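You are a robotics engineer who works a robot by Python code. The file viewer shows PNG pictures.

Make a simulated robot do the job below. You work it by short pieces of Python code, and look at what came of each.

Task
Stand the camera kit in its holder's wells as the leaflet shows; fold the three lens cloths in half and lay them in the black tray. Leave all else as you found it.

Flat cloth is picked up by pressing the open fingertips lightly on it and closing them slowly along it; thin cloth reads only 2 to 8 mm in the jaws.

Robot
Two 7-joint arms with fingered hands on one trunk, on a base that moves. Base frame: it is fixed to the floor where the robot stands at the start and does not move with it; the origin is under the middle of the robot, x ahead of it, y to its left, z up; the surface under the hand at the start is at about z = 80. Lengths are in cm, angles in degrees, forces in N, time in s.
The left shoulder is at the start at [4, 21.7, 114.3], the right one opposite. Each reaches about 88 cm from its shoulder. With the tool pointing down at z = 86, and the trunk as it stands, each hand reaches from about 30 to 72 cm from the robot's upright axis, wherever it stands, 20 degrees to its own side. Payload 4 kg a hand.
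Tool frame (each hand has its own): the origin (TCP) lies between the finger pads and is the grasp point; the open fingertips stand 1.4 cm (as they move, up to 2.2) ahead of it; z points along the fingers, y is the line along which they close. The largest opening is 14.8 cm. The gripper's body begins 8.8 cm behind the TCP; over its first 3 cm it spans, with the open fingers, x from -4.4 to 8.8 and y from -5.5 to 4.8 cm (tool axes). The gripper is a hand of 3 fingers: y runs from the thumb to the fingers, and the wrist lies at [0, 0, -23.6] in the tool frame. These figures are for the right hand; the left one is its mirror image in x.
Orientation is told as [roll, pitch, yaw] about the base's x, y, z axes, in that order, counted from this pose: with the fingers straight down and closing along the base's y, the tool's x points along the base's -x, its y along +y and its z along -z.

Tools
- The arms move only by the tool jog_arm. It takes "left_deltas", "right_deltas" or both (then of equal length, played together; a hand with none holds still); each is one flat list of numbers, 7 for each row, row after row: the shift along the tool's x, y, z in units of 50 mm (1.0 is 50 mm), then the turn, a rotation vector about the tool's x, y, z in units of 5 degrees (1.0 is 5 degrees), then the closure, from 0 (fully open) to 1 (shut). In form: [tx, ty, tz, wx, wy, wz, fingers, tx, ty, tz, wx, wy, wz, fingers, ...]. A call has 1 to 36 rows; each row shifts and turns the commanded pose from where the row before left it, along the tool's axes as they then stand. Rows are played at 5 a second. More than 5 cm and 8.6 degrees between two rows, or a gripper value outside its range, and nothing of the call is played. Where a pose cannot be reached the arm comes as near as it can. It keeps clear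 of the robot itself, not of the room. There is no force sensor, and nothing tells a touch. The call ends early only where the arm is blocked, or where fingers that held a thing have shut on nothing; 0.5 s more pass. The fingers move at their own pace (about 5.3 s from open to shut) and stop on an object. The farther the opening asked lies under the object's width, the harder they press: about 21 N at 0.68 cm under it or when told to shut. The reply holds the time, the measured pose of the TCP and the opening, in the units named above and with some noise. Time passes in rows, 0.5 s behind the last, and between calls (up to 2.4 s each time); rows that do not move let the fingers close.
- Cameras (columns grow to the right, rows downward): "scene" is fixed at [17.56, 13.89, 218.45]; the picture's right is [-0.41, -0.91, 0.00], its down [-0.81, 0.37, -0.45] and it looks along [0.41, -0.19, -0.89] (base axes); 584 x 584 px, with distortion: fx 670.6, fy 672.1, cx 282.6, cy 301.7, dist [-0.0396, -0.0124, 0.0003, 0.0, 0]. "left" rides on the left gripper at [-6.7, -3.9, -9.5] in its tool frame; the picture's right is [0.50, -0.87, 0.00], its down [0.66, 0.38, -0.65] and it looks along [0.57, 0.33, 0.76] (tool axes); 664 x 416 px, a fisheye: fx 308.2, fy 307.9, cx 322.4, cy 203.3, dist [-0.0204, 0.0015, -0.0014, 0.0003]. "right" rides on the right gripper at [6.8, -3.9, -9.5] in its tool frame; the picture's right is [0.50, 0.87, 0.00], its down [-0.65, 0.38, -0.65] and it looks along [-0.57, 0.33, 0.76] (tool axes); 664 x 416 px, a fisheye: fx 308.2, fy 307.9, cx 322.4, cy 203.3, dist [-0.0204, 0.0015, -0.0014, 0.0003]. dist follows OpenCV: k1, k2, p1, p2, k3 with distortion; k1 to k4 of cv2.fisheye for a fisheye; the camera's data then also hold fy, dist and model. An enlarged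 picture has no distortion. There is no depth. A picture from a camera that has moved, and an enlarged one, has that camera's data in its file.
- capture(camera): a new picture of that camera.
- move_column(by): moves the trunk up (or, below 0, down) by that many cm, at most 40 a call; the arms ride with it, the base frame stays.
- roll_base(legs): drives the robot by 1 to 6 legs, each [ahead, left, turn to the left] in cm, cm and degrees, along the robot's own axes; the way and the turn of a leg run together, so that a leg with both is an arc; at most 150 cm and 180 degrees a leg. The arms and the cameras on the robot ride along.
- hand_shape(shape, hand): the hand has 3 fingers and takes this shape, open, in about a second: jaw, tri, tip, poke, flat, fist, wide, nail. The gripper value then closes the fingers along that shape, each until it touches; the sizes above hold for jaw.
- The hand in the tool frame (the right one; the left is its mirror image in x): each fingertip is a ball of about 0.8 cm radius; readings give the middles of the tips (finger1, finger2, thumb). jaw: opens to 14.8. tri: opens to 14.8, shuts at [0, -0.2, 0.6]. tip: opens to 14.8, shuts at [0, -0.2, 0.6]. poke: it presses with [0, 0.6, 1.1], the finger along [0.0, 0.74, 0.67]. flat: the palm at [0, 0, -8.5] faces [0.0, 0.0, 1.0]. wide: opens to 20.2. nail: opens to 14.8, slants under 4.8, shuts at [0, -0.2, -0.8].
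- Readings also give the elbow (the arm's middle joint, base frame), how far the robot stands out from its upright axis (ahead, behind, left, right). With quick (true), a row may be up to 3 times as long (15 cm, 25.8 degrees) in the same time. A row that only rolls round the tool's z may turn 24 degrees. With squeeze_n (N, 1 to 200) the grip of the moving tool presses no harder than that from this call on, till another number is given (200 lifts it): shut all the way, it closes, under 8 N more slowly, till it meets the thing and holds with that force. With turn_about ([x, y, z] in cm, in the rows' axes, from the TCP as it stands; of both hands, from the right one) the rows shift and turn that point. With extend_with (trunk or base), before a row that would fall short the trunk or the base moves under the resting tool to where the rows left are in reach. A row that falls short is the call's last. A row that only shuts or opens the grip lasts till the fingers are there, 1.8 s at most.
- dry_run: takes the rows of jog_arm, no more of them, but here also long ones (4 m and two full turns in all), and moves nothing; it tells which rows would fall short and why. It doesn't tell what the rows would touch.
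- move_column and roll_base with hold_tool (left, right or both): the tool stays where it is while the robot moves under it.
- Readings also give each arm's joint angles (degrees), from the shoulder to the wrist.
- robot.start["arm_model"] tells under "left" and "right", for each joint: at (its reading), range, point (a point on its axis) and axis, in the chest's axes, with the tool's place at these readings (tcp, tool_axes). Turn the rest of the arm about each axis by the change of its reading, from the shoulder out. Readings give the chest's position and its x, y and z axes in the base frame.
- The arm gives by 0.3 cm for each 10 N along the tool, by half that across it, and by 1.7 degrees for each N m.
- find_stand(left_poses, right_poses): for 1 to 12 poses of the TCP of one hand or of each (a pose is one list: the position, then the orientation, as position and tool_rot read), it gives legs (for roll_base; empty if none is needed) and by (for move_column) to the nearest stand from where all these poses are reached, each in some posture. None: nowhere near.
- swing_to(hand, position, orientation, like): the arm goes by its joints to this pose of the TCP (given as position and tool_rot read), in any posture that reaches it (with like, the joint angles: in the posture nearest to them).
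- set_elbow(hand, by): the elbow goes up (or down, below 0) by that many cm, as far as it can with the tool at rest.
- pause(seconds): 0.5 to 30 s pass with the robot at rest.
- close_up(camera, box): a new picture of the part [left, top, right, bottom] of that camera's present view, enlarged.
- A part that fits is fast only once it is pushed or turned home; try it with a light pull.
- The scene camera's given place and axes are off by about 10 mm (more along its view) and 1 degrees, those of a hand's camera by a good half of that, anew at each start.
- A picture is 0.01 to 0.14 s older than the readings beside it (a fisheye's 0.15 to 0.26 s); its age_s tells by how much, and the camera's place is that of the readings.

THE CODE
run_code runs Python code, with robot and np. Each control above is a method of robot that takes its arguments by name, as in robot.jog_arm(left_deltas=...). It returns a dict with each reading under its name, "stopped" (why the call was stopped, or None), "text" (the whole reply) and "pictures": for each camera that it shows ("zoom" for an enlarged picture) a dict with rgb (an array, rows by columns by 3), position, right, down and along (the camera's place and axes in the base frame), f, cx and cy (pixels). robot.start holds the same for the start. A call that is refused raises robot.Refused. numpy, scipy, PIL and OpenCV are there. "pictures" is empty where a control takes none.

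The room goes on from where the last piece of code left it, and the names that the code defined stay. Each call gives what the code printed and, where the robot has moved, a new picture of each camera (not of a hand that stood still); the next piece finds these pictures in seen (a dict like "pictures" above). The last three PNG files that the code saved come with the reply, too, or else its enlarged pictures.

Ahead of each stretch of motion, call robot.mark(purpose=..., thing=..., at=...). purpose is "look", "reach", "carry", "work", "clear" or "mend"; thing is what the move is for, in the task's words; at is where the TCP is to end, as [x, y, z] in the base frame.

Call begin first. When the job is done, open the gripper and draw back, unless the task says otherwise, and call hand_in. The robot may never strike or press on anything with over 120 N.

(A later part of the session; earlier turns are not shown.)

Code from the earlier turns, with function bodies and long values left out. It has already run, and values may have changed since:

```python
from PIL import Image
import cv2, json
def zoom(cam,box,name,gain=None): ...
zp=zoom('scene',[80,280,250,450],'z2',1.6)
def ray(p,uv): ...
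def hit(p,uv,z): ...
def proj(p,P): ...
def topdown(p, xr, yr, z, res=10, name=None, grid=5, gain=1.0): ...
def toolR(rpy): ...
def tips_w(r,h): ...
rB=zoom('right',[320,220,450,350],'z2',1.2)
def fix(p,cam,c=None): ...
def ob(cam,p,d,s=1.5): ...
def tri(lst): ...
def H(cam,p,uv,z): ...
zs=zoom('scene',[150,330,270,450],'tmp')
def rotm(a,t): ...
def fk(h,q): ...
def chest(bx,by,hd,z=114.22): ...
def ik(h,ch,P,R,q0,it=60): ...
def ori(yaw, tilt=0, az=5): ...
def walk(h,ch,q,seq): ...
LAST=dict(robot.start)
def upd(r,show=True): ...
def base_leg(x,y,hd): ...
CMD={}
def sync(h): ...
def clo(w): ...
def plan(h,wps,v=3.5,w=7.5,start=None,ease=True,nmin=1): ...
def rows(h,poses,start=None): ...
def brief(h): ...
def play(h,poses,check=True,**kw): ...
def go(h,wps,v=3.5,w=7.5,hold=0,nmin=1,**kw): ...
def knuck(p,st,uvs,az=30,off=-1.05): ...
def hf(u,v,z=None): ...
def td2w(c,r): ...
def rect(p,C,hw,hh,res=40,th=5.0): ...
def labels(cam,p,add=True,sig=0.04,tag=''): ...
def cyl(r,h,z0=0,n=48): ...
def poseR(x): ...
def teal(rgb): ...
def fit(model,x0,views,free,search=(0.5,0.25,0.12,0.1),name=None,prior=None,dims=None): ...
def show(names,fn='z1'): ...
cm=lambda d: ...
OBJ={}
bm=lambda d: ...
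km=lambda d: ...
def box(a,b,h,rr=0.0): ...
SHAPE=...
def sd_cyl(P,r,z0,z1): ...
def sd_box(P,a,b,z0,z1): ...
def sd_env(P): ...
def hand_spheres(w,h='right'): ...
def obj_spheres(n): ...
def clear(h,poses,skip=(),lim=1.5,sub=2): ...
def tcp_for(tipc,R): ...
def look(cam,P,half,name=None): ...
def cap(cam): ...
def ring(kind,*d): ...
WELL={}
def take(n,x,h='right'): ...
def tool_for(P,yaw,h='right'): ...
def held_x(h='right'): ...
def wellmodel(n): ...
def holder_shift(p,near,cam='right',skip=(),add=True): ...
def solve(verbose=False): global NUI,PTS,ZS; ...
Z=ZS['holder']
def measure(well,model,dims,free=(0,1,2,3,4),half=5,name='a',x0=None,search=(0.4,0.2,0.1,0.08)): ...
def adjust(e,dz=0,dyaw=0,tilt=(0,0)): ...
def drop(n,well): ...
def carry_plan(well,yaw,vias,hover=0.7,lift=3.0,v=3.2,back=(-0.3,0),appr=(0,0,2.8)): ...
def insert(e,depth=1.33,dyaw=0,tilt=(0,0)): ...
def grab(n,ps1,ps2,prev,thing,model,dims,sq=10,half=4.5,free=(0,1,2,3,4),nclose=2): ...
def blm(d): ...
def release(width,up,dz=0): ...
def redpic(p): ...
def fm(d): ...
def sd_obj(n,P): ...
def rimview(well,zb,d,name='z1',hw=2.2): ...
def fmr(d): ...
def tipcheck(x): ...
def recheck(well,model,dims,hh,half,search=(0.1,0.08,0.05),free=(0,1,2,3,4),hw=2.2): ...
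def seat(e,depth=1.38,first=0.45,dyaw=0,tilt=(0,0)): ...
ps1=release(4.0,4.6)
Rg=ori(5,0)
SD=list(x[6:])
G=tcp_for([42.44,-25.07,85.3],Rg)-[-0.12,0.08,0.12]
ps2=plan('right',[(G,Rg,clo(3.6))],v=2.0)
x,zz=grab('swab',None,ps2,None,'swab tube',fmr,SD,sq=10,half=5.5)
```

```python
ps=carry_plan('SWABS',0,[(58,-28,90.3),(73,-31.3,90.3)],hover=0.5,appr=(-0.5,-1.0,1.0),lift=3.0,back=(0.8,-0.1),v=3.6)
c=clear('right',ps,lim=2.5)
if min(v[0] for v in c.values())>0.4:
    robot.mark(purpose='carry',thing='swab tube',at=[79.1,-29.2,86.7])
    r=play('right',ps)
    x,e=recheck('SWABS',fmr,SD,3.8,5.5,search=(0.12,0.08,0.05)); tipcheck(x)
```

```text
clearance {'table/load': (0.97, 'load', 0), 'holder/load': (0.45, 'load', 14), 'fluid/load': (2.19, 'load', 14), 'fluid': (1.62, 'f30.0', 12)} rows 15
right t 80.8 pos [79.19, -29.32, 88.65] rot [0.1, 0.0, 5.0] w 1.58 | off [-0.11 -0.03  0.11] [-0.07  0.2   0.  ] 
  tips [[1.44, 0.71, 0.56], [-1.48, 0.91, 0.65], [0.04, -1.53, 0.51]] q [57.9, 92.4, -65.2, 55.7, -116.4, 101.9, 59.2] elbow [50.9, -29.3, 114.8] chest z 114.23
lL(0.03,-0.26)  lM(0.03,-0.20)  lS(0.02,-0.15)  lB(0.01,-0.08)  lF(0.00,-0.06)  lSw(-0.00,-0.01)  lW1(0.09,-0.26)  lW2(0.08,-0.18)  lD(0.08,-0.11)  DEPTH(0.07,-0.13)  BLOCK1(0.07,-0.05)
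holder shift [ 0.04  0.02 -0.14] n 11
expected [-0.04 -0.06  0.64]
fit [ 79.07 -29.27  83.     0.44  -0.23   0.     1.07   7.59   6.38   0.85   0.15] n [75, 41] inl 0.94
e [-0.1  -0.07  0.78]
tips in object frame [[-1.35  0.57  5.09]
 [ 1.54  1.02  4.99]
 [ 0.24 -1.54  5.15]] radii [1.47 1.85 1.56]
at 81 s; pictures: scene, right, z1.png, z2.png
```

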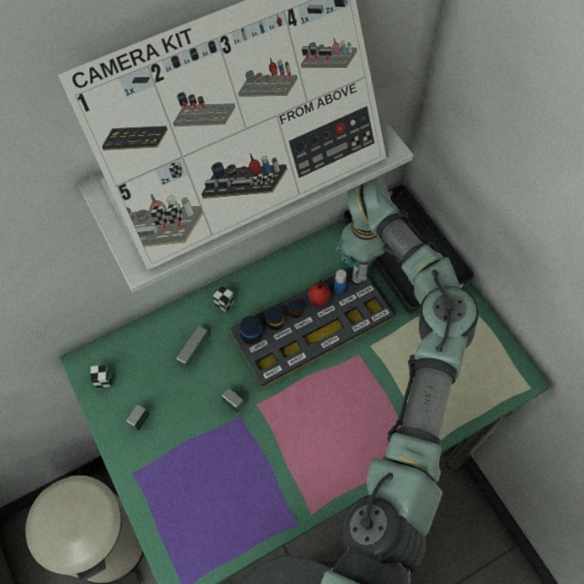

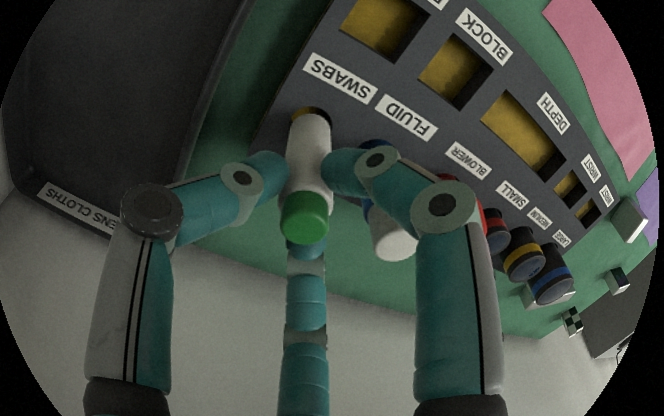

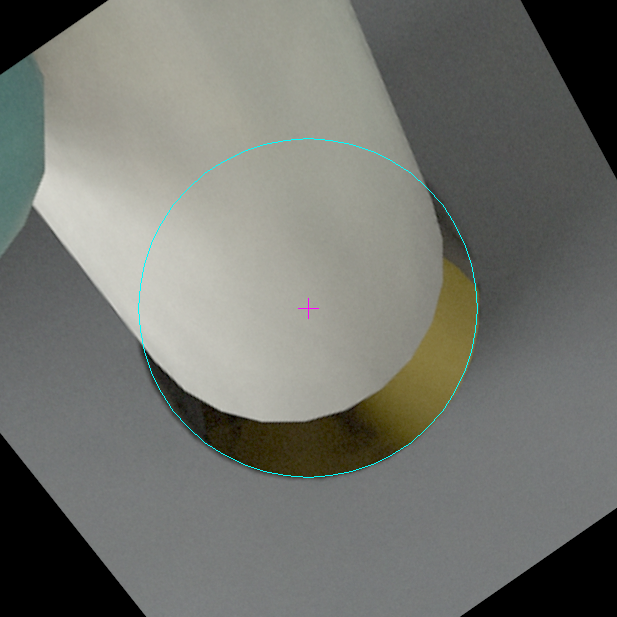

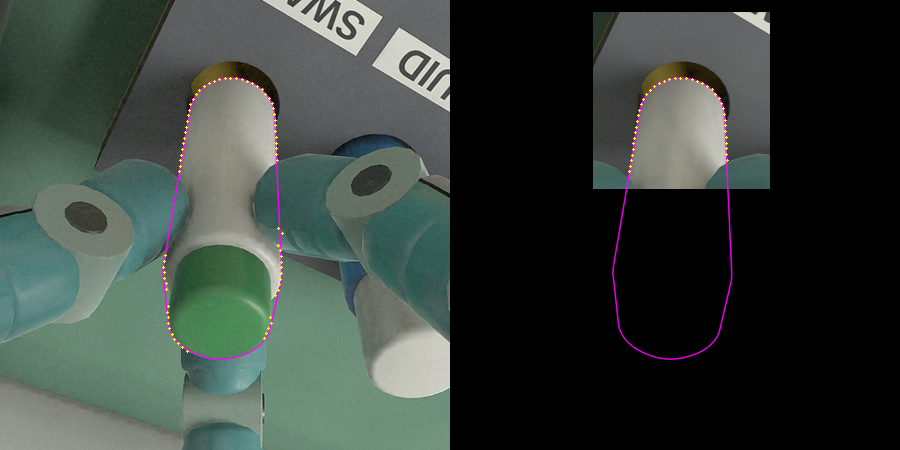

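```python
t=adjust([-0.03,-0.03],-0.45); r=play('right',[t]*2)
x,e=recheck('SWABS',fmr,SD,3.8,5.5,search=(0.08,0.06,0.05)); tipcheck(x)
```

```text
right t 81.4 pos [79.26, -29.27, 88.24] rot [0.0, 0.0, 5.0] w 1.6 | off [-0.07 -0.01  0.15] [-0.17  0.19  0.  ] 
  tips [[1.44, 0.71, 0.56], [-1.48, 0.91, 0.65], [0.04, -1.53, 0.51]] q [57.6, 92.2, -65.6, 55.5, -115.7, 101.0, 59.6] elbow [51.0, -29.2, 114.6] chest z 114.23
lL(0.02,-0.36)  lM(0.02,-0.30)  lS(0.02,-0.24)  lB(0.01,-0.16)  lF(0.01,-0.11)  lSw(0.01,-0.08)  lW1(0.10,-0.37)  lW2(0.08,-0.28)  lD(0.09,-0.20)  DEPTH(0.08,-0.21)  BLOCK1(0.09,-0.12)
holder shift [ 0.05 -0.04 -0.15] n 11
expected [0.03 0.04 0.24]
fit [ 79.14 -29.23  82.58   0.34  -0.16   0.     1.07   7.59   6.38   0.85   0.15] n [70, 41] inl 0.96
e [-0.03  0.03  0.37]
tips in object frame [[-1.36  0.57  5.1 ]
 [ 1.53  1.03  5.  ]
 [ 0.23 -1.54  5.16]] radii [1.48 1.84 1.55]
at 81 s; pictures: scene, right, z1.png, z2.png
```

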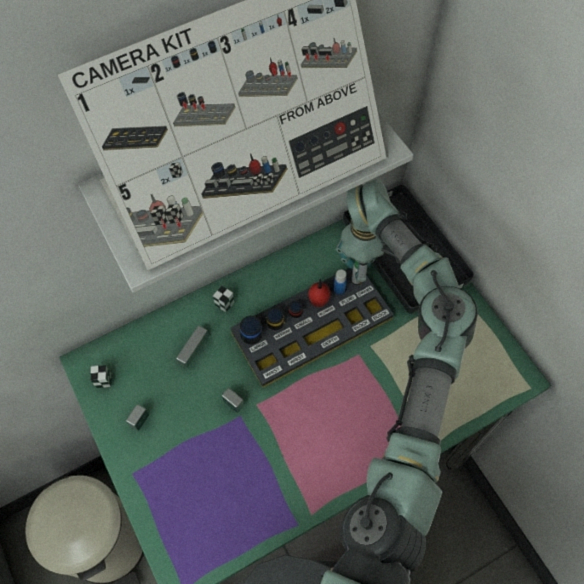

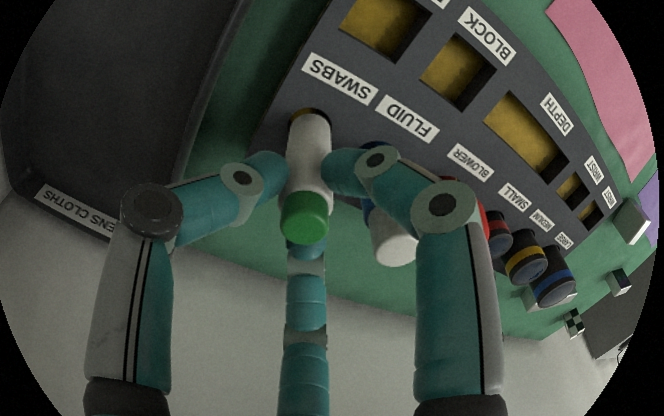

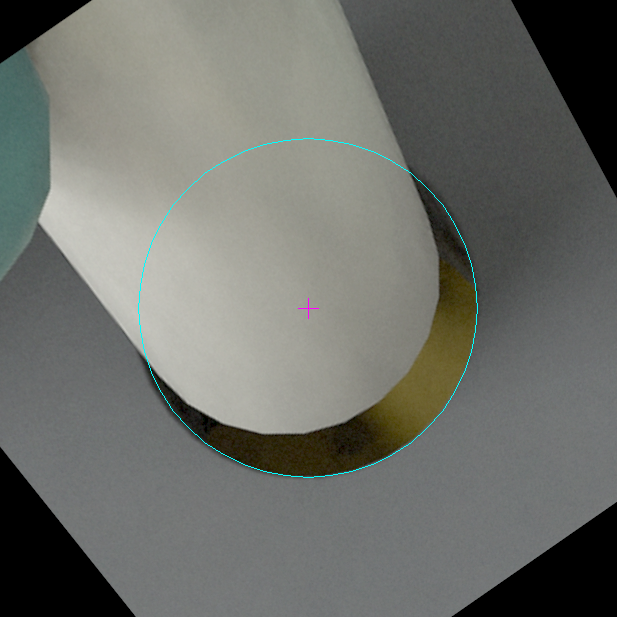

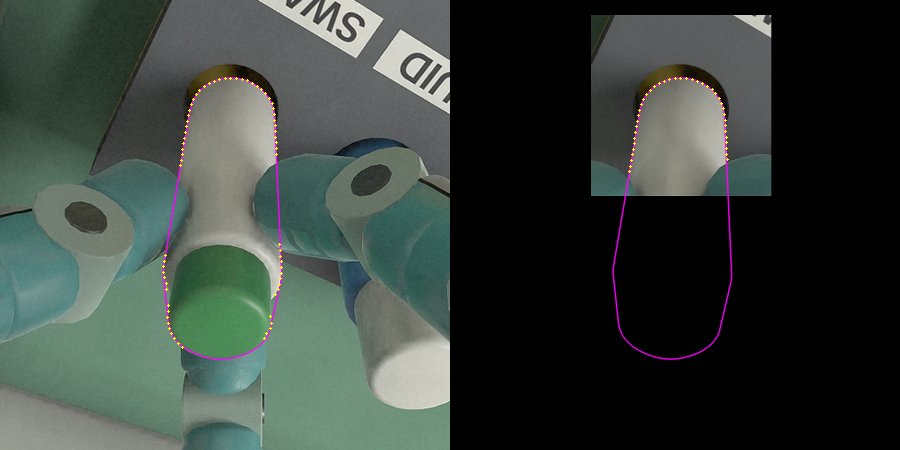

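```python
ok=seat([0.02,0.04,0.26],depth=1.33)
zz=look('right',held_x()[:3]+[0,0,3],5,'z1'); print(held_x())
```

```text
right t 82.7 pos [79.17, -29.28, 87.95] rot [0.2, -0.2, 4.9] w 1.6 | off [-0.14  0.02  0.57] [ 0.05  0.01 -0.1 ] 
  tips [[1.41, 0.69, 0.47], [-1.21, 0.68, 0.52], [-0.07, -1.31, 0.5]] q [57.1, 92.2, -66.1, 55.2, -114.3, 99.8, 59.9] elbow [51.0, -29.2, 114.6] chest z 114.24
lag 0.4200000000000017
CONTACT
[ 79.13 -29.21  82.16   0.05   0.01  -0.1 ]
at 83 s; pictures: scene, z1.png
```

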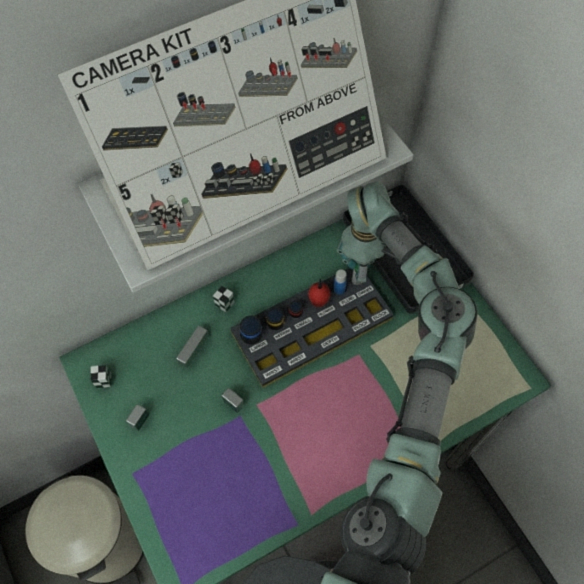

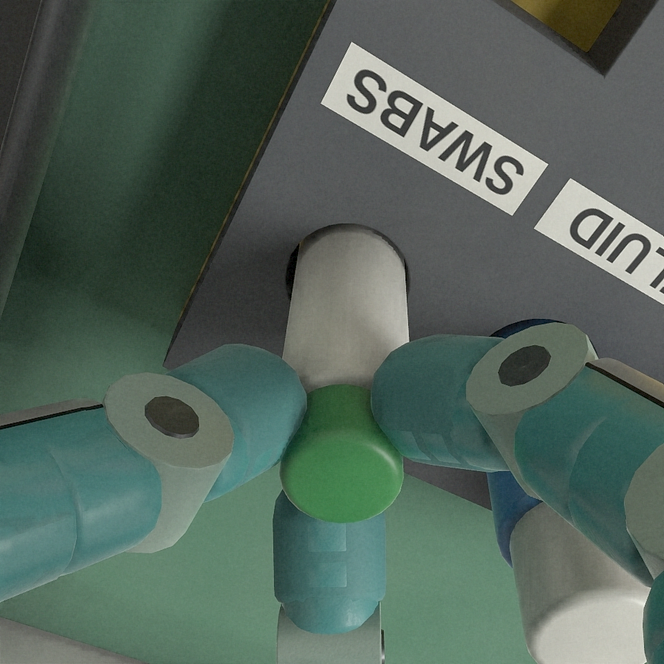

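```python
p=cap('right'); d=holder_shift(p,WELL['SWABS'][:3],skip=['SWABS'],add=False)
q=fix(zz,'right'); im=(255*(zz['rgb']/255.)**0.7).astype(np.uint8)
for zb_,col in ((Z-1.47,(255,0,255)),(Z,(255,255,0))):
    for rr,hh in ((0.85,7.5),(1.07,6.3)):
        cv2.polylines(im,[np.int32(np.round(proj(q,cyl(rr,0,hh)[:48]+np.r_[WELL['SWABS'][:2],zb_]+d)))],True,col,1,cv2.LINE_AA)
Image.fromarray(im).save('z1.png')
zs_=look('scene',[79.1,-29.2,85],4.5,'z2')
```

```text
lL(-0.01,-0.07)  lM(-0.01,-0.06)  lS(-0.01,-0.05)  lB(-0.00,-0.04)  lF(-0.00,-0.03)  lSw(0.00,-0.02)  lW1(0.00,-0.05)  lW2(0.01,-0.03)  lD(0.01,-0.03)  BLOCK1(0.03,-0.03)
holder shift [ 0.   -0.02 -0.02] n 10
at 83 s; pictures: z1.png, z2.png
```

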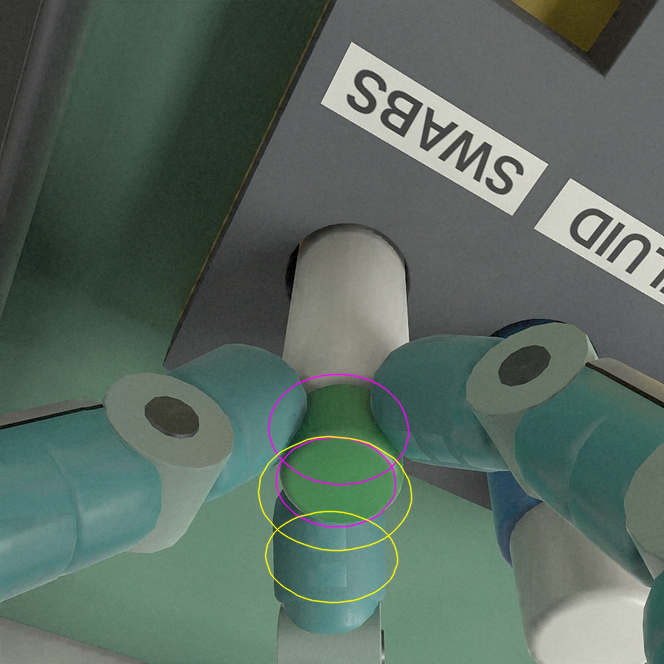

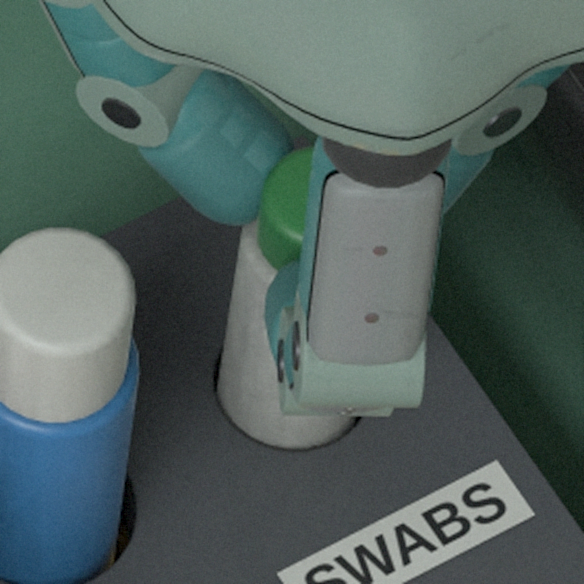

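```python
drop('swab','SWABS')
for n in('wristA','wristB'): SHAPE[n]=('x',2.25,4.12,4.15)
OBJ['wristA']=fit(bm,np.r_[OBJ['wristA'][:2],80.12,OBJ['wristA'][3:6]],[('scene',zs),('right',rB)],[0,1,5,6,7,8],dims=[2.2,4.1,4.1])
OBJ['wristB']=fit(bm,np.r_[OBJ['wristB'][:2],80.12,OBJ['wristB'][3:6]],[('scene',zp),('right',rB)],[0,1,5,6,7,8],dims=[2.2,4.1,4.1])
def u(a): return np.array([np.cos(np.radians(a)),np.sin(np.radians(a)),0])
ps1=release(3.7,3.2,0.4)
a=OBJ['wristA'][5]-90
Rg=ori(a-30,0); G=tcp_for(np.r_[OBJ['wristA'][:2],83.15]+0.66*u(a),Rg)-[-0.1,0,0.12]
ps2=plan('right',[(ps1[-1][0]+[-3.5,-0.8,0.6],None,None),((68,-20,91),None,clo(4.4)),(G+[0,-2.5,5.2],Rg,clo(4.8)),(G+[0,0,3.3],Rg,clo(4.8))],v=3.8,start=ps1[-1])
c=clear('right',ps1+ps2+[(G,Rg,clo(4.4))],lim=2.5)
if min(v[0] for v in c.values())>0.35:
    robot.mark(purpose='clear',thing='swab tube',at=[float(v) for v in ps1[-1][0]]); play('right',ps1)
    robot.mark(purpose='reach',thing='first wrist camera',at=[float(v) for v in G]); play('right',ps2+[ps2[-1]])
    zz=look('right',OBJ['wristA'][:3]+[0,0,2],4.5)
    x=fit(bm,OBJ['wristA'][:6],[('right',zz)],[0,1,5,6,7,8],dims=[2.22,4.1,4.1],search=(0.4,0.2,0.1,0.06),name='a'); show('a')
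```

```text
fit [ 64.57   7.11  80.12   0.     0.   115.63   2.27   4.11   4.09] n [118, 120] inl 0.95
fit [ 69.3   26.51  80.12   0.     0.   216.44   2.23   4.1    4.1 ] n [116, 119] inl 0.86
clearance {'table': (2.08, 'f30.0', 17), 'wristA': (0.53, 'f30.0', 17), 'fluid': (1.74, 'f30.0', 1), 'swab': (0.47, 'f30.0', 0)} rows 18
right t 83.9 pos [79.21, -29.33, 91.1] rot [0.1, 0.0, 5.0] w 3.76 | off [-0.1  -0.03  0.12] [-0.07  0.2   0.  ] 
  tips [[2.31, 1.27, 0.54], [-2.2, 1.2, 0.56], [-0.08, -2.52, 0.48]] q [59.3, 92.7, -60.9, 55.8, -122.7, 108.4, 56.3] elbow [50.8, -29.4, 115.1] chest z 114.23
right t 87.3 pos [65.18, 7.45, 87.04] rot [0.0, 0.1, -4.5] w 4.67 | off [-0.09  0.06  0.11] [ 0.01  0.1  -0.13] 
  tips [[2.71, 1.49, 0.6], [-2.64, 1.65, 0.54], [-0.01, -3.21, 0.56]] q [69.3, 72.8, -71.0, 112.3, -132.2, 111.4, 139.2] elbow [57.6, -19.8, 110.5] chest z 114.26
fit [ 64.51   7.24  80.12   0.     0.   115.72   2.2    4.06   4.12] n [120] inl 0.99
at 87 s; pictures: scene, right, z1.png
```

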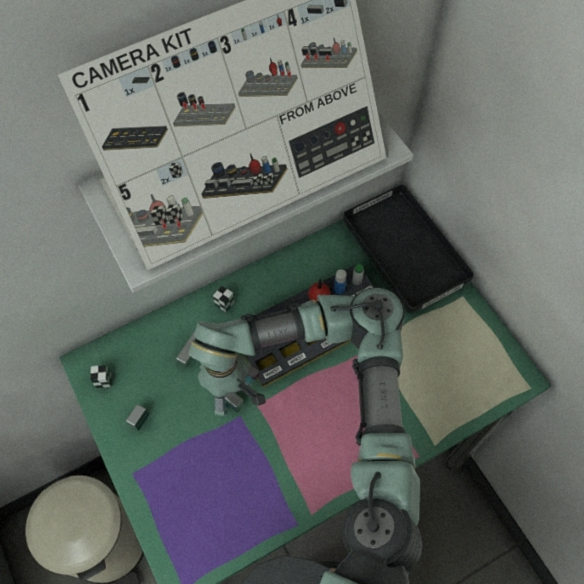

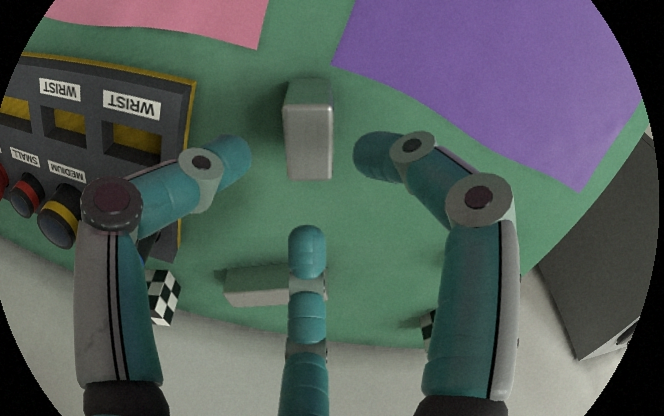

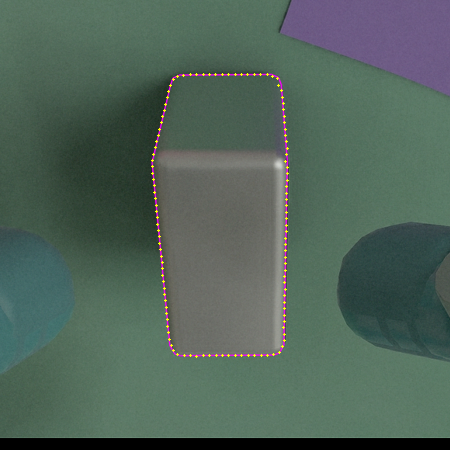

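```python
OBJ['wristA']=x; WD=[2.2,4.08,4.12]
G=tcp_for(np.r_[x[:2],83.1]+0.68*u(a),Rg)-[-0.1,0.05,0.12]
ps2=plan('right',[(G,Rg,clo(4.2))],v=2.0)
x,zz=grab('wristA',None,ps2,None,'first wrist camera',bm,WD,sq=10,half=4.5,free=(0,1,2,3,4,5)); tipcheck(x)
```

```text
right t 89.9 pos [65.16, 7.51, 83.63] rot [0.0, 0.2, -4.4] w 2.32 | off [-0.06  0.02  0.05] [ 0.02  0.2  -0.03] 
  tips [[1.69, 1.12, 0.58], [-1.6, 0.82, 0.51], [0.01, -1.78, 0.66]] q [64.4, 72.0, -71.2, 111.2, -132.7, 105.8, 141.7] elbow [57.5, -19.6, 109.2] chest z 114.26
fit [ 64.44   7.22  80.33   1.01  -3.25 114.63   2.2    4.08   4.12] n [98] inl 0.93
tips in object frame [[ 1.75 -0.    2.75]
 [-0.11 -2.73  2.63]
 [-1.6  -0.06  2.63]] radii [1.75 2.73 1.6 ]
at 90 s; pictures: scene, right, z1.png
```

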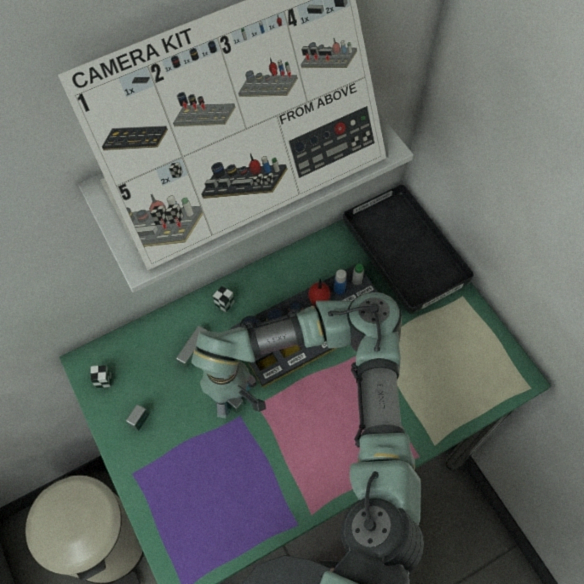

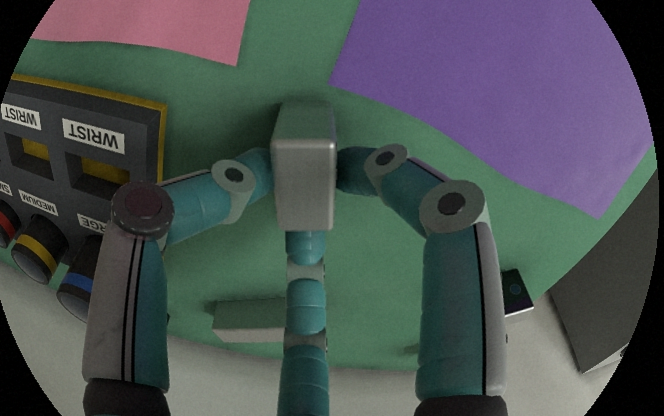

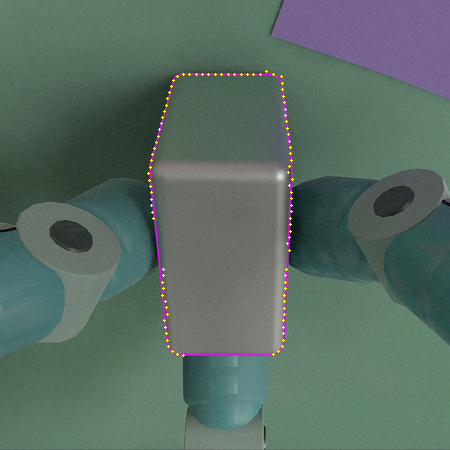

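```python
def wire(p,x,dims,name='z1',rr=0.06):
    q=fix(p,'right'); im=(255*(p['rgb']/255.)**0.65).astype(np.uint8)
    for xx,col in zip(x,((255,0,255),(255,255,0))):
        a,b,h=dims[:3]; C=np.array([[sx*(a/2-rr),sy*(b/2-rr),z] for z in(rr,h-rr) for sx,sy in((1,1),(1,-1),(-1,-1),(-1,1))])@poseR(xx).T+xx[:3]; uv=proj(q,C)
        for i,j in [(0,1),(1,2),(2,3),(3,0),(4,5),(5,6),(6,7),(7,4),(0,4),(1,5),(2,6),(3,7)]: cv2.line(im,tuple(np.int32(uv[i]*16)),tuple(np.int32(uv[j]*16)),col,1,cv2.LINE_AA,4)
    Image.fromarray(im).save(name+'.png')
x2=fit(bm,[64.5,7.24,80.12,0,0,115.5],[('right',zz)],[0,1,2,5],dims=WD,search=(0.2,0.1,0.06),name='a'); tipcheck(x2)
wire(zz,[x,x2],WD)
```

```text
fit [ 64.39   7.21  80.28   0.     0.   115.06   2.2    4.08   4.12] n [93] inl 0.88
tips in object frame [[ 1.75  0.1   2.77]
 [-0.13 -2.61  2.83]
 [-1.6   0.07  2.69]] radii [1.75 2.62 1.6 ]
at 90 s; pictures: z1.png
```

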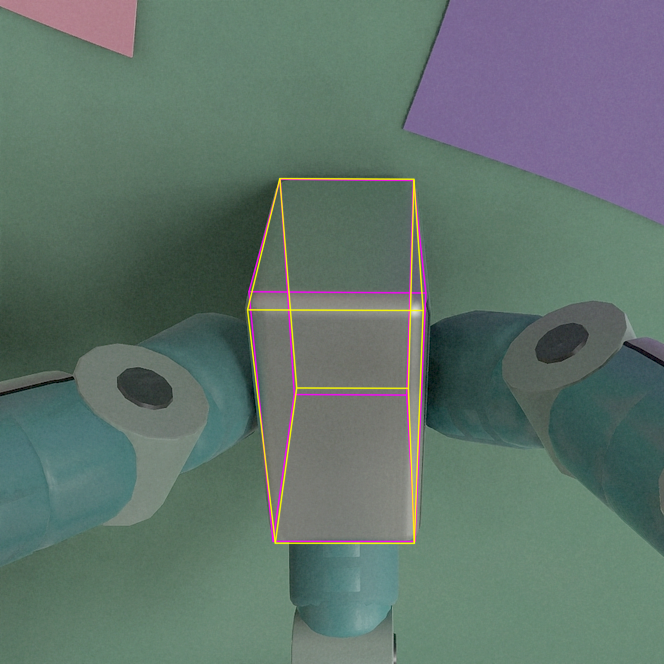

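```python
take('wristA',x2); HY=184.85
ps=carry_plan('WRIST1',HY,[(67.2,2,88.3)],hover=0.4,appr=(-0.3,0.6,1.2),lift=3.0,back=(0.3,-0.6),v=3.0)
c=clear('right',ps,lim=2.5)
if min(v[0] for v in c.values())>0.3:
    robot.mark(purpose='carry',thing='first wrist camera',at=[69.6,-2.0,84.4])
    r=play('right',ps)
    x,e=recheck('WRIST1',bm,WD,2,4.5,search=(0.1,0.08,0.05),free=(0,1,2,5),hw=3.2); tipcheck(x)
    wire(look('right',x[:3]+[0,0,2],4.5),[x],WD,'z3')
```

```text
clearance {'table/load': (1.05, 'load', 0), 'holder/load': (0.35, 'load', 15), 'holder': (2.19, 'f150.0', 15), 'large': (0.45, 'f270.1', 13)} rows 16
right t 93.6 pos [69.66, -1.8, 86.05] rot [0.1, 0.3, 65.2] w 2.3 | off [-0.07  0.03  0.06] [-0.05  0.13 -0.19] 
  tips [[1.74, 1.06, 0.63], [-1.6, 0.82, 0.51], [-0.08, -1.9, 0.57]] q [70.7, 83.5, -76.8, 104.5, -125.5, 102.3, 56.4] elbow [54.3, -25.3, 112.6] chest z 114.26

holder shift [0. 0. 0.] n 0
expected [0.05 0.02 0.35]
fit [  69.69   -2.56   82.57   -0.05    0.13 -174.94    2.2     4.08    4.12] n [81, 62] inl 0.99
e [0.07 0.09 0.22]
tips in object frame [[ 1.76  0.23  2.85]
 [-0.12 -2.55  2.96]
 [-1.72  0.12  2.91]] radii [1.77 2.55 1.72]
at 94 s; pictures: scene, right, z1.png, z2.png, z3.png
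```

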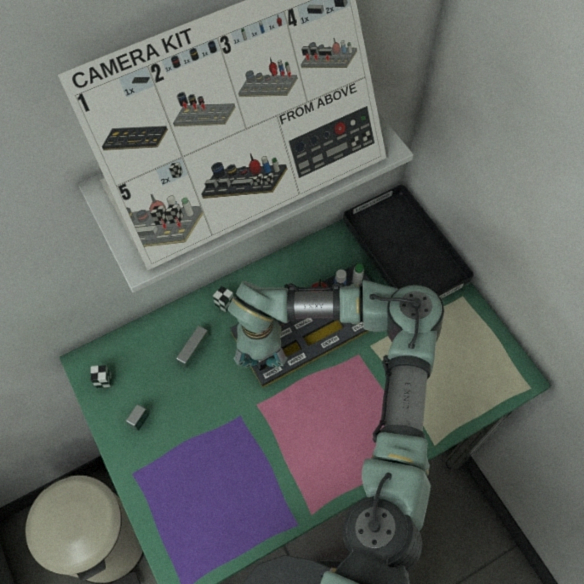

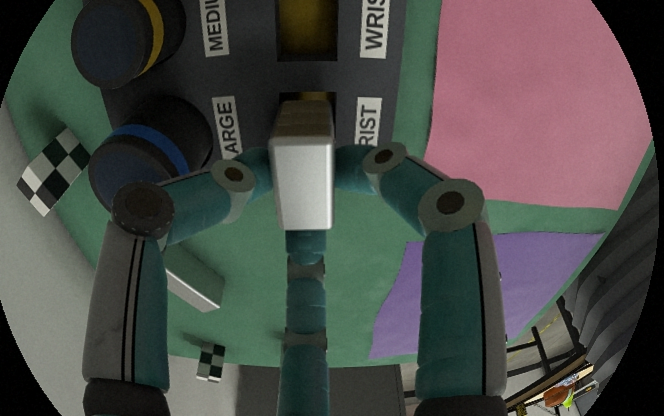

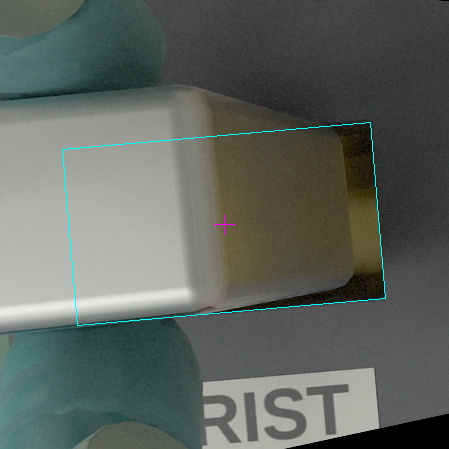

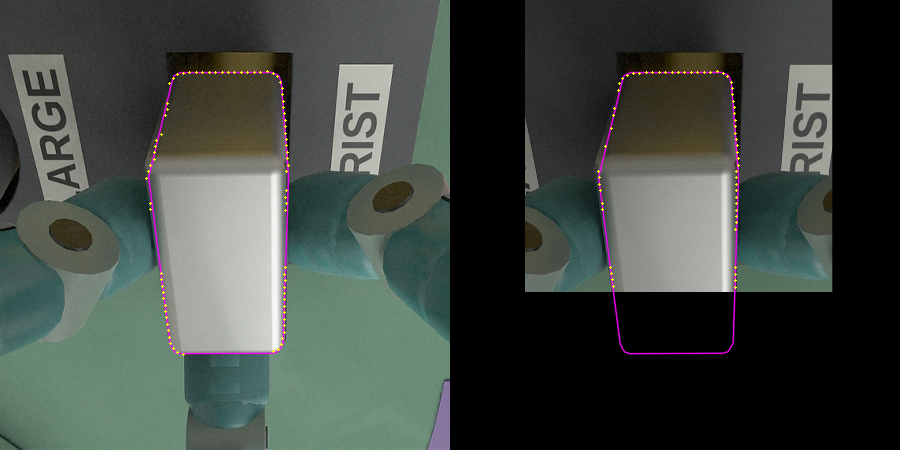

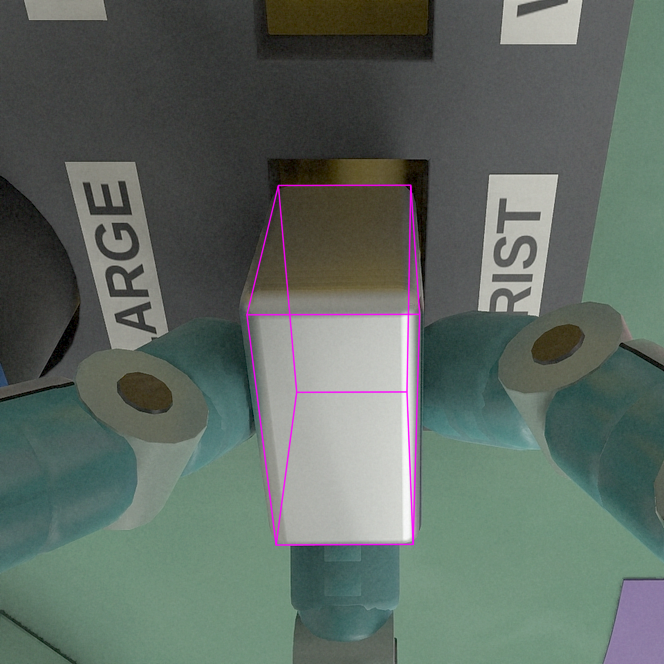

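```python
# triangulate thumb and finger joints with the scene camera, and use the plane method
knuck(seen['right'],LAST,[(451,204),(385,157)],off=-0.95)
zk=look('right',[74.5,-3.2,87],5,'z1')
zs_=look('scene',[73.5,-3,87],6,'z2')
q=fix(zk,'right'); S,N=hand_spheres(2.3); Rt=toolR(LAST['right_tool_rot']); C=S[:,:3]@Rt.T+LAST['right_position']
im=np.array(Image.open('z1.png')); im2=np.array(Image.open('z2.png')); q2=fix(zs_,'scene')
for c_,r_,n in zip(C,S[:,3],N):
    if n.startswith('f270'):
        for I,Q in((im,q),(im2,q2)):
            cv2.circle(I,tuple(np.int32(proj(Q,c_)[0])),int(r_*Q['f']/((c_-Q['position'])@Q['along'])),(255,255,0),1)
Image.fromarray(im).save('z1.png'); Image.fromarray(im2).save('z2.png')
P0,Rr,c=CMD['right']
for dz in (0.8,1.2,1.7): clear('right',[(P0+[-0.05,-0.05,-dz],Rr,c)],lim=1)
```

```text
(451, 204) r 4.90 z -4.15
(385, 157) r 3.67 z -1.17
clearance {'holder/load': (-0.45, 'load', 0), 'large': (0.13, 'f270.1', 0)} rows 1
clearance {'holder/load': (-0.85, 'load', 0), 'holder': (0.99, 'f150.0', 0), 'large': (0.07, 'f270.1', 0)} rows 1
clearance {'table/load': (0.9, 'load', 0), 'holder/load': (-0.95, 'load', 0), 'holder': (0.49, 'f150.0', 0), 'large': (-0.19, 'f270.1', 0)} rows 1
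at 94 s; pictures: z1.png, z2.png
```

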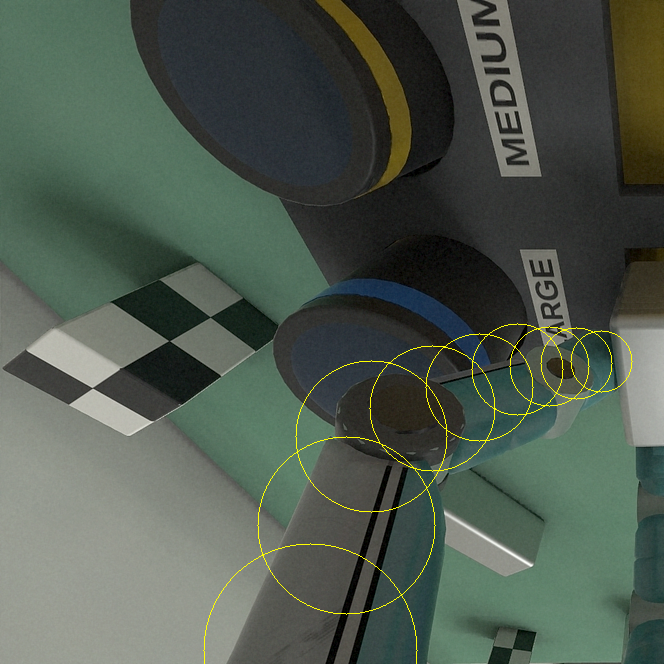

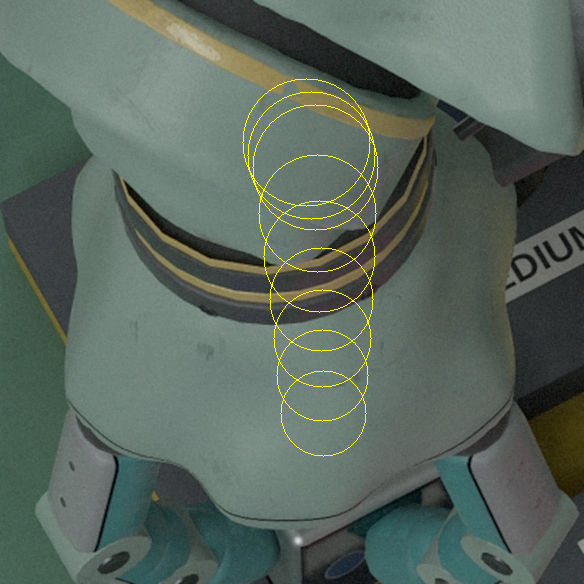

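```python
def hand_spheres(w,h='right'):
    r=w/2+0.8; xs=[0.8,1.95,4.9,8.2]
    pr=[(r,0.6,0.9),(np.interp(r,xs,[2.8,3.67,5.6,7.6]),np.interp(r,xs,[-.9,-1.17,-1.64,-2]),1.0),(np.interp(r,xs,[4.4,4.95,6.1,6.5]),np.interp(r,xs,[-3.8,-4.15,-4.8,-4.9]),1.15),(4,-9,1.3)]
    S=[];N=[]
    for az in (30,150,270):
        for i in range(3):
            for t in (0,.33,.66):
                a=np.array(pr[i])*(1-t)+np.array(pr[i+1])*t; S.append([a[0]*np.cos(np.radians(az)),a[0]*np.sin(np.radians(az)),a[1],a[2]]); N.append('f%d.%d'%(az,i))
    for az in range(0,360,30): S.append([3.2*np.cos(np.radians(az)),3.2*np.sin(np.radians(az)),-10.7,2.2]); N.append('palm')
    S+=[[0,0,-10.5,2],[7.3,-4.2,-10.2,1.8],[5.5,-3.2,-12,1.2],[0,0,-17,5],[0,0,-23.6,6.5]]; N+=['palm','cam','cam','neck','wrist']
    S=np.array(S,float)
    if h=='left': S[:,0]*=-1
    return S,N
clear('right',[(P0+[-0.05,-0.05,-1.6],Rr,c)],lim=1)
ok=seat([0.05,0.05,0.33],depth=1.27)
zz=look('right',held_x()[:3]+[0,0,2],5,'z1'); print(held_x())
```

```text
clearance {'holder/load': (-1.05, 'load', 0), 'holder': (0.59, 'f150.0', 0), 'large': (0.2, 'f270.1', 0)} rows 1
right t 94.7 pos [69.64, -1.92, 85.29] rot [0.1, 0.3, 65.2] w 2.29 | off [-0.04 -0.04  0.08] [-0.05  0.13 -0.19] 
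  tips [[1.74, 1.06, 0.63], [-1.6, 0.82, 0.51], [-0.08, -1.9, 0.57]] q [69.6, 83.5, -77.1, 104.3, -125.1, 100.6, 57.1] elbow [54.3, -25.3, 112.5] chest z 114.26
lag 0.020000000000010232
right t 95.5 pos [69.63, -1.89, 84.49] rot [0.1, 0.3, 65.2] w 2.24 | off [-0.05 -0.01  0.1 ] [-0.05  0.13 -0.19] 
  tips [[1.74, 1.06, 0.63], [-1.64, 0.93, 0.54], [-0.08, -1.9, 0.57]] q [68.6, 83.2, -77.4, 104.1, -124.9, 98.9, 57.9] elbow [54.4, -25.3, 112.3] chest z 114.26
[  69.63   -2.71   81.14   -0.05    0.13 -175.34]
at 95 s; pictures: scene, right, z1.png
```

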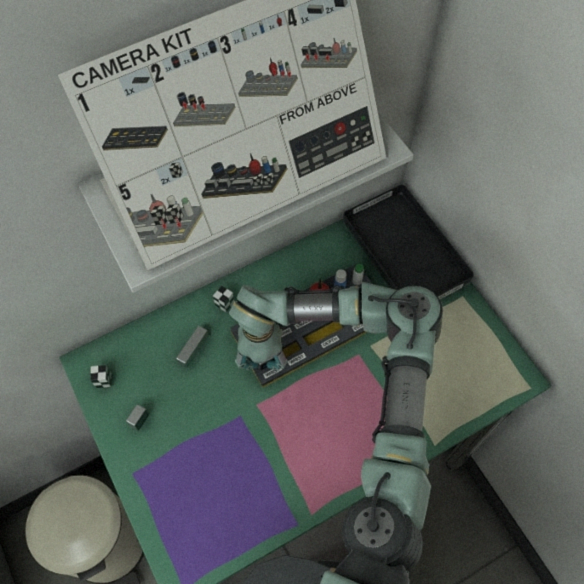

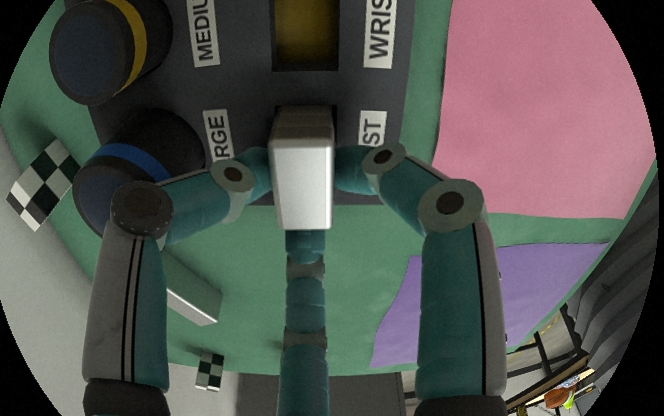

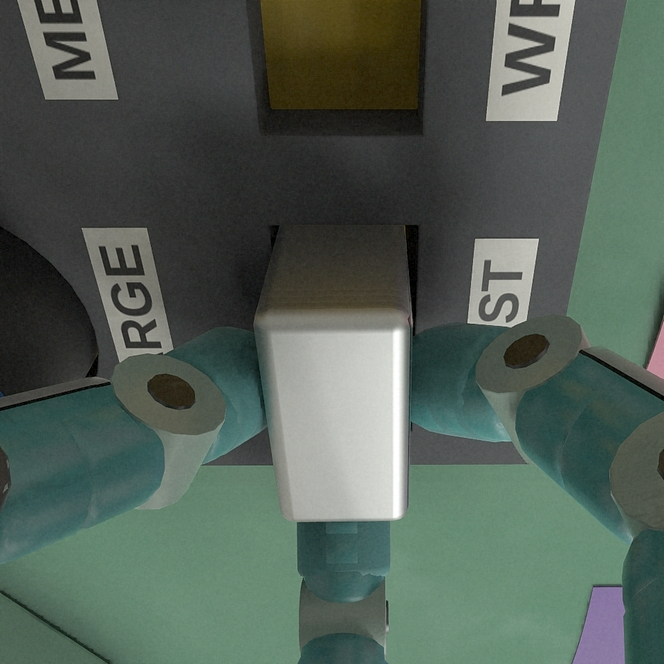

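```python
drop('wristA','WRIST1'); SHAPE['wristA']=SHAPE['wristB']=('x',2.2,4.1,4.12)
ps1=release(3.2,3.4)
a=OBJ['wristB'][5]+90
Rg=ori(a-270,0); G=tcp_for(np.r_[OBJ['wristB'][:2],83.1]+0.68*u(a),Rg)-[-0.1,0.05,0.1]
ps2=plan('right',[(ps1[-1][0]+[-0.6,2.5,1.0],None,clo(3.6)),(G+[0,-3.5,4.8],Rg,clo(4.7)),(G+[0,0,3.3],Rg,clo(4.7))],v=3.8,start=ps1[-1])
c=clear('right',ps1+ps2+[(G,Rg,clo(4.4))],lim=2.5)
robot.mark(purpose='clear',thing='first wrist camera',at=[float(v) for v in ps1[-1][0]]); play('right',ps1)
robot.mark(purpose='reach',thing='second wrist camera',at=[float(v) for v in G]); play('right',ps2+[ps2[-1]])
zz=look('right',OBJ['wristB'][:3]+[0,0,2],4.5)
x=fit(bm,OBJ['wristB'][:6],[('right',zz)],[0,1,2,5],dims=WD,search=(0.4,0.2,0.1,0.06),name='a'); show('a')
zb2=look('right',OBJ['block2'][:3]+[0,0,2],4.5)
```

```text
clearance {'table': (2.05, 'f30.0', 12), 'holder': (0.59, 'f150.0', 0), 'large': (0.13, 'f270.1', 0), 'wristA': (-0.06, 'f30.0', 1), 'wristB': (0.55, 'f30.0', 12)} rows 13
right t 97.3 pos [69.63, -1.91, 87.83] rot [0.1, 0.3, 65.2] w 3.02 | off [-0.05 -0.03  0.04] [-0.05  0.13 -0.19] 
  tips [[2.03, 1.22, 0.55], [-1.97, 1.17, 0.64], [0.06, -2.49, 0.55]] q [72.1, 83.9, -75.3, 104.9, -126.3, 106.1, 54.6] elbow [54.2, -25.5, 113.0] chest z 114.26
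right t 100.0 pos [69.71, 25.98, 86.97] rot [-0.1, -0.1, 36.4] w 4.7 | off [-0.1   0.06  0.07] [-0.02 -0.14 -0.04] 
  tips [[2.79, 1.66, 0.53], [-2.67, 1.59, 0.6], [-0.03, -3.21, 0.59]] q [78.6, 42.9, -76.4, 81.0, -137.8, 115.3, 94.6] elbow [61.2, -1.1, 109.3] chest z 114.22
fit [ 69.34  26.57  80.24   0.     0.   216.36   2.2    4.08   4.12] n [105] inl 1.00
at 100 s; pictures: scene, right, z1.png
```

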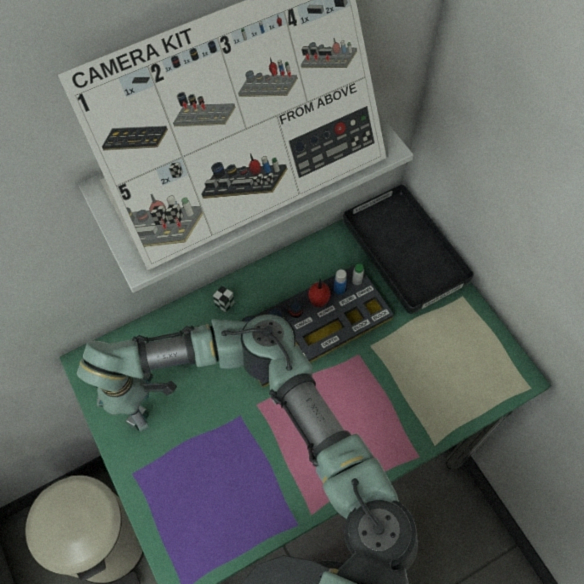

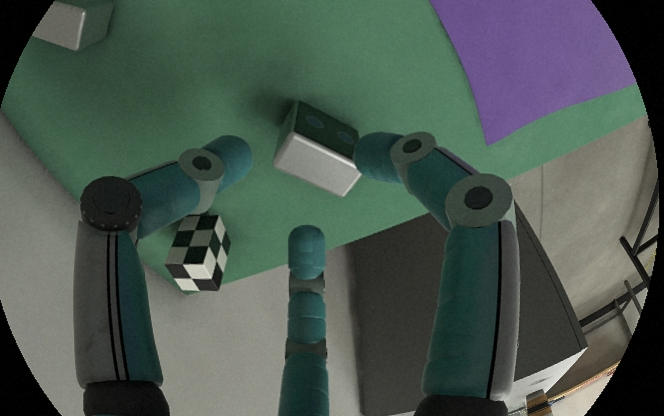

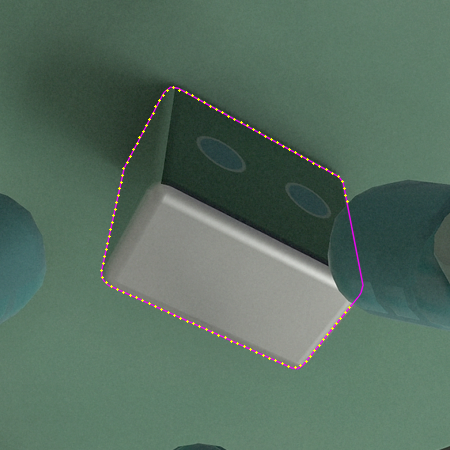

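```python
OBJ['wristB']=x
G=tcp_for(np.r_[x[:2],83.15]+0.68*u(a),Rg)-[-0.1,0.06,0.07]
ps2=plan('right',[(G,Rg,clo(4.2))],v=2.0)
x,zz=grab('wristB',None,ps2,None,'second wrist camera',bm,WD,sq=10,half=4.5,free=(0,1,2,3,4,5)); tipcheck(x)
x2=fit(bm,np.r_[x[:3],0,0,x[5]],[('right',zz)],[0,1,2,5],dims=WD,search=(0.15,0.1,0.06),name='b'); tipcheck(x2)
wire(zz,[x,x2],WD,'z2')
```

```text
right t 102.6 pos [69.76, 25.93, 83.73] rot [-0.1, -0.1, 36.4] w 2.3 | off [-0.08 -0.03  0.05] [-0.02 -0.14 -0.04] 
  tips [[1.57, 0.8, 0.46], [-1.79, 0.91, 0.5], [0.01, -1.52, 0.51]] q [74.8, 42.4, -75.8, 79.9, -138.3, 111.6, 95.7] elbow [60.9, -1.1, 107.4] chest z 114.22
fit [ 69.28  26.61  80.3   -1.45  -0.7  216.02   2.2    4.08   4.12] n [74] inl 0.97
tips in object frame [[ 1.6   0.13  2.96]
 [-1.76 -0.01  2.94]
 [ 0.02  2.44  2.86]] radii [1.6  1.76 2.44]
fit [ 69.24  26.62  80.34   0.     0.   217.33   2.2    4.08   4.12] n [73] inl 0.90
tips in object frame [[ 1.56  0.04  2.93]
 [-1.8  -0.02  2.89]
 [ 0.03  2.39  2.88]] radii [1.56 1.81 2.39]
at 103 s; pictures: scene, right, z1.png, z2.png
```

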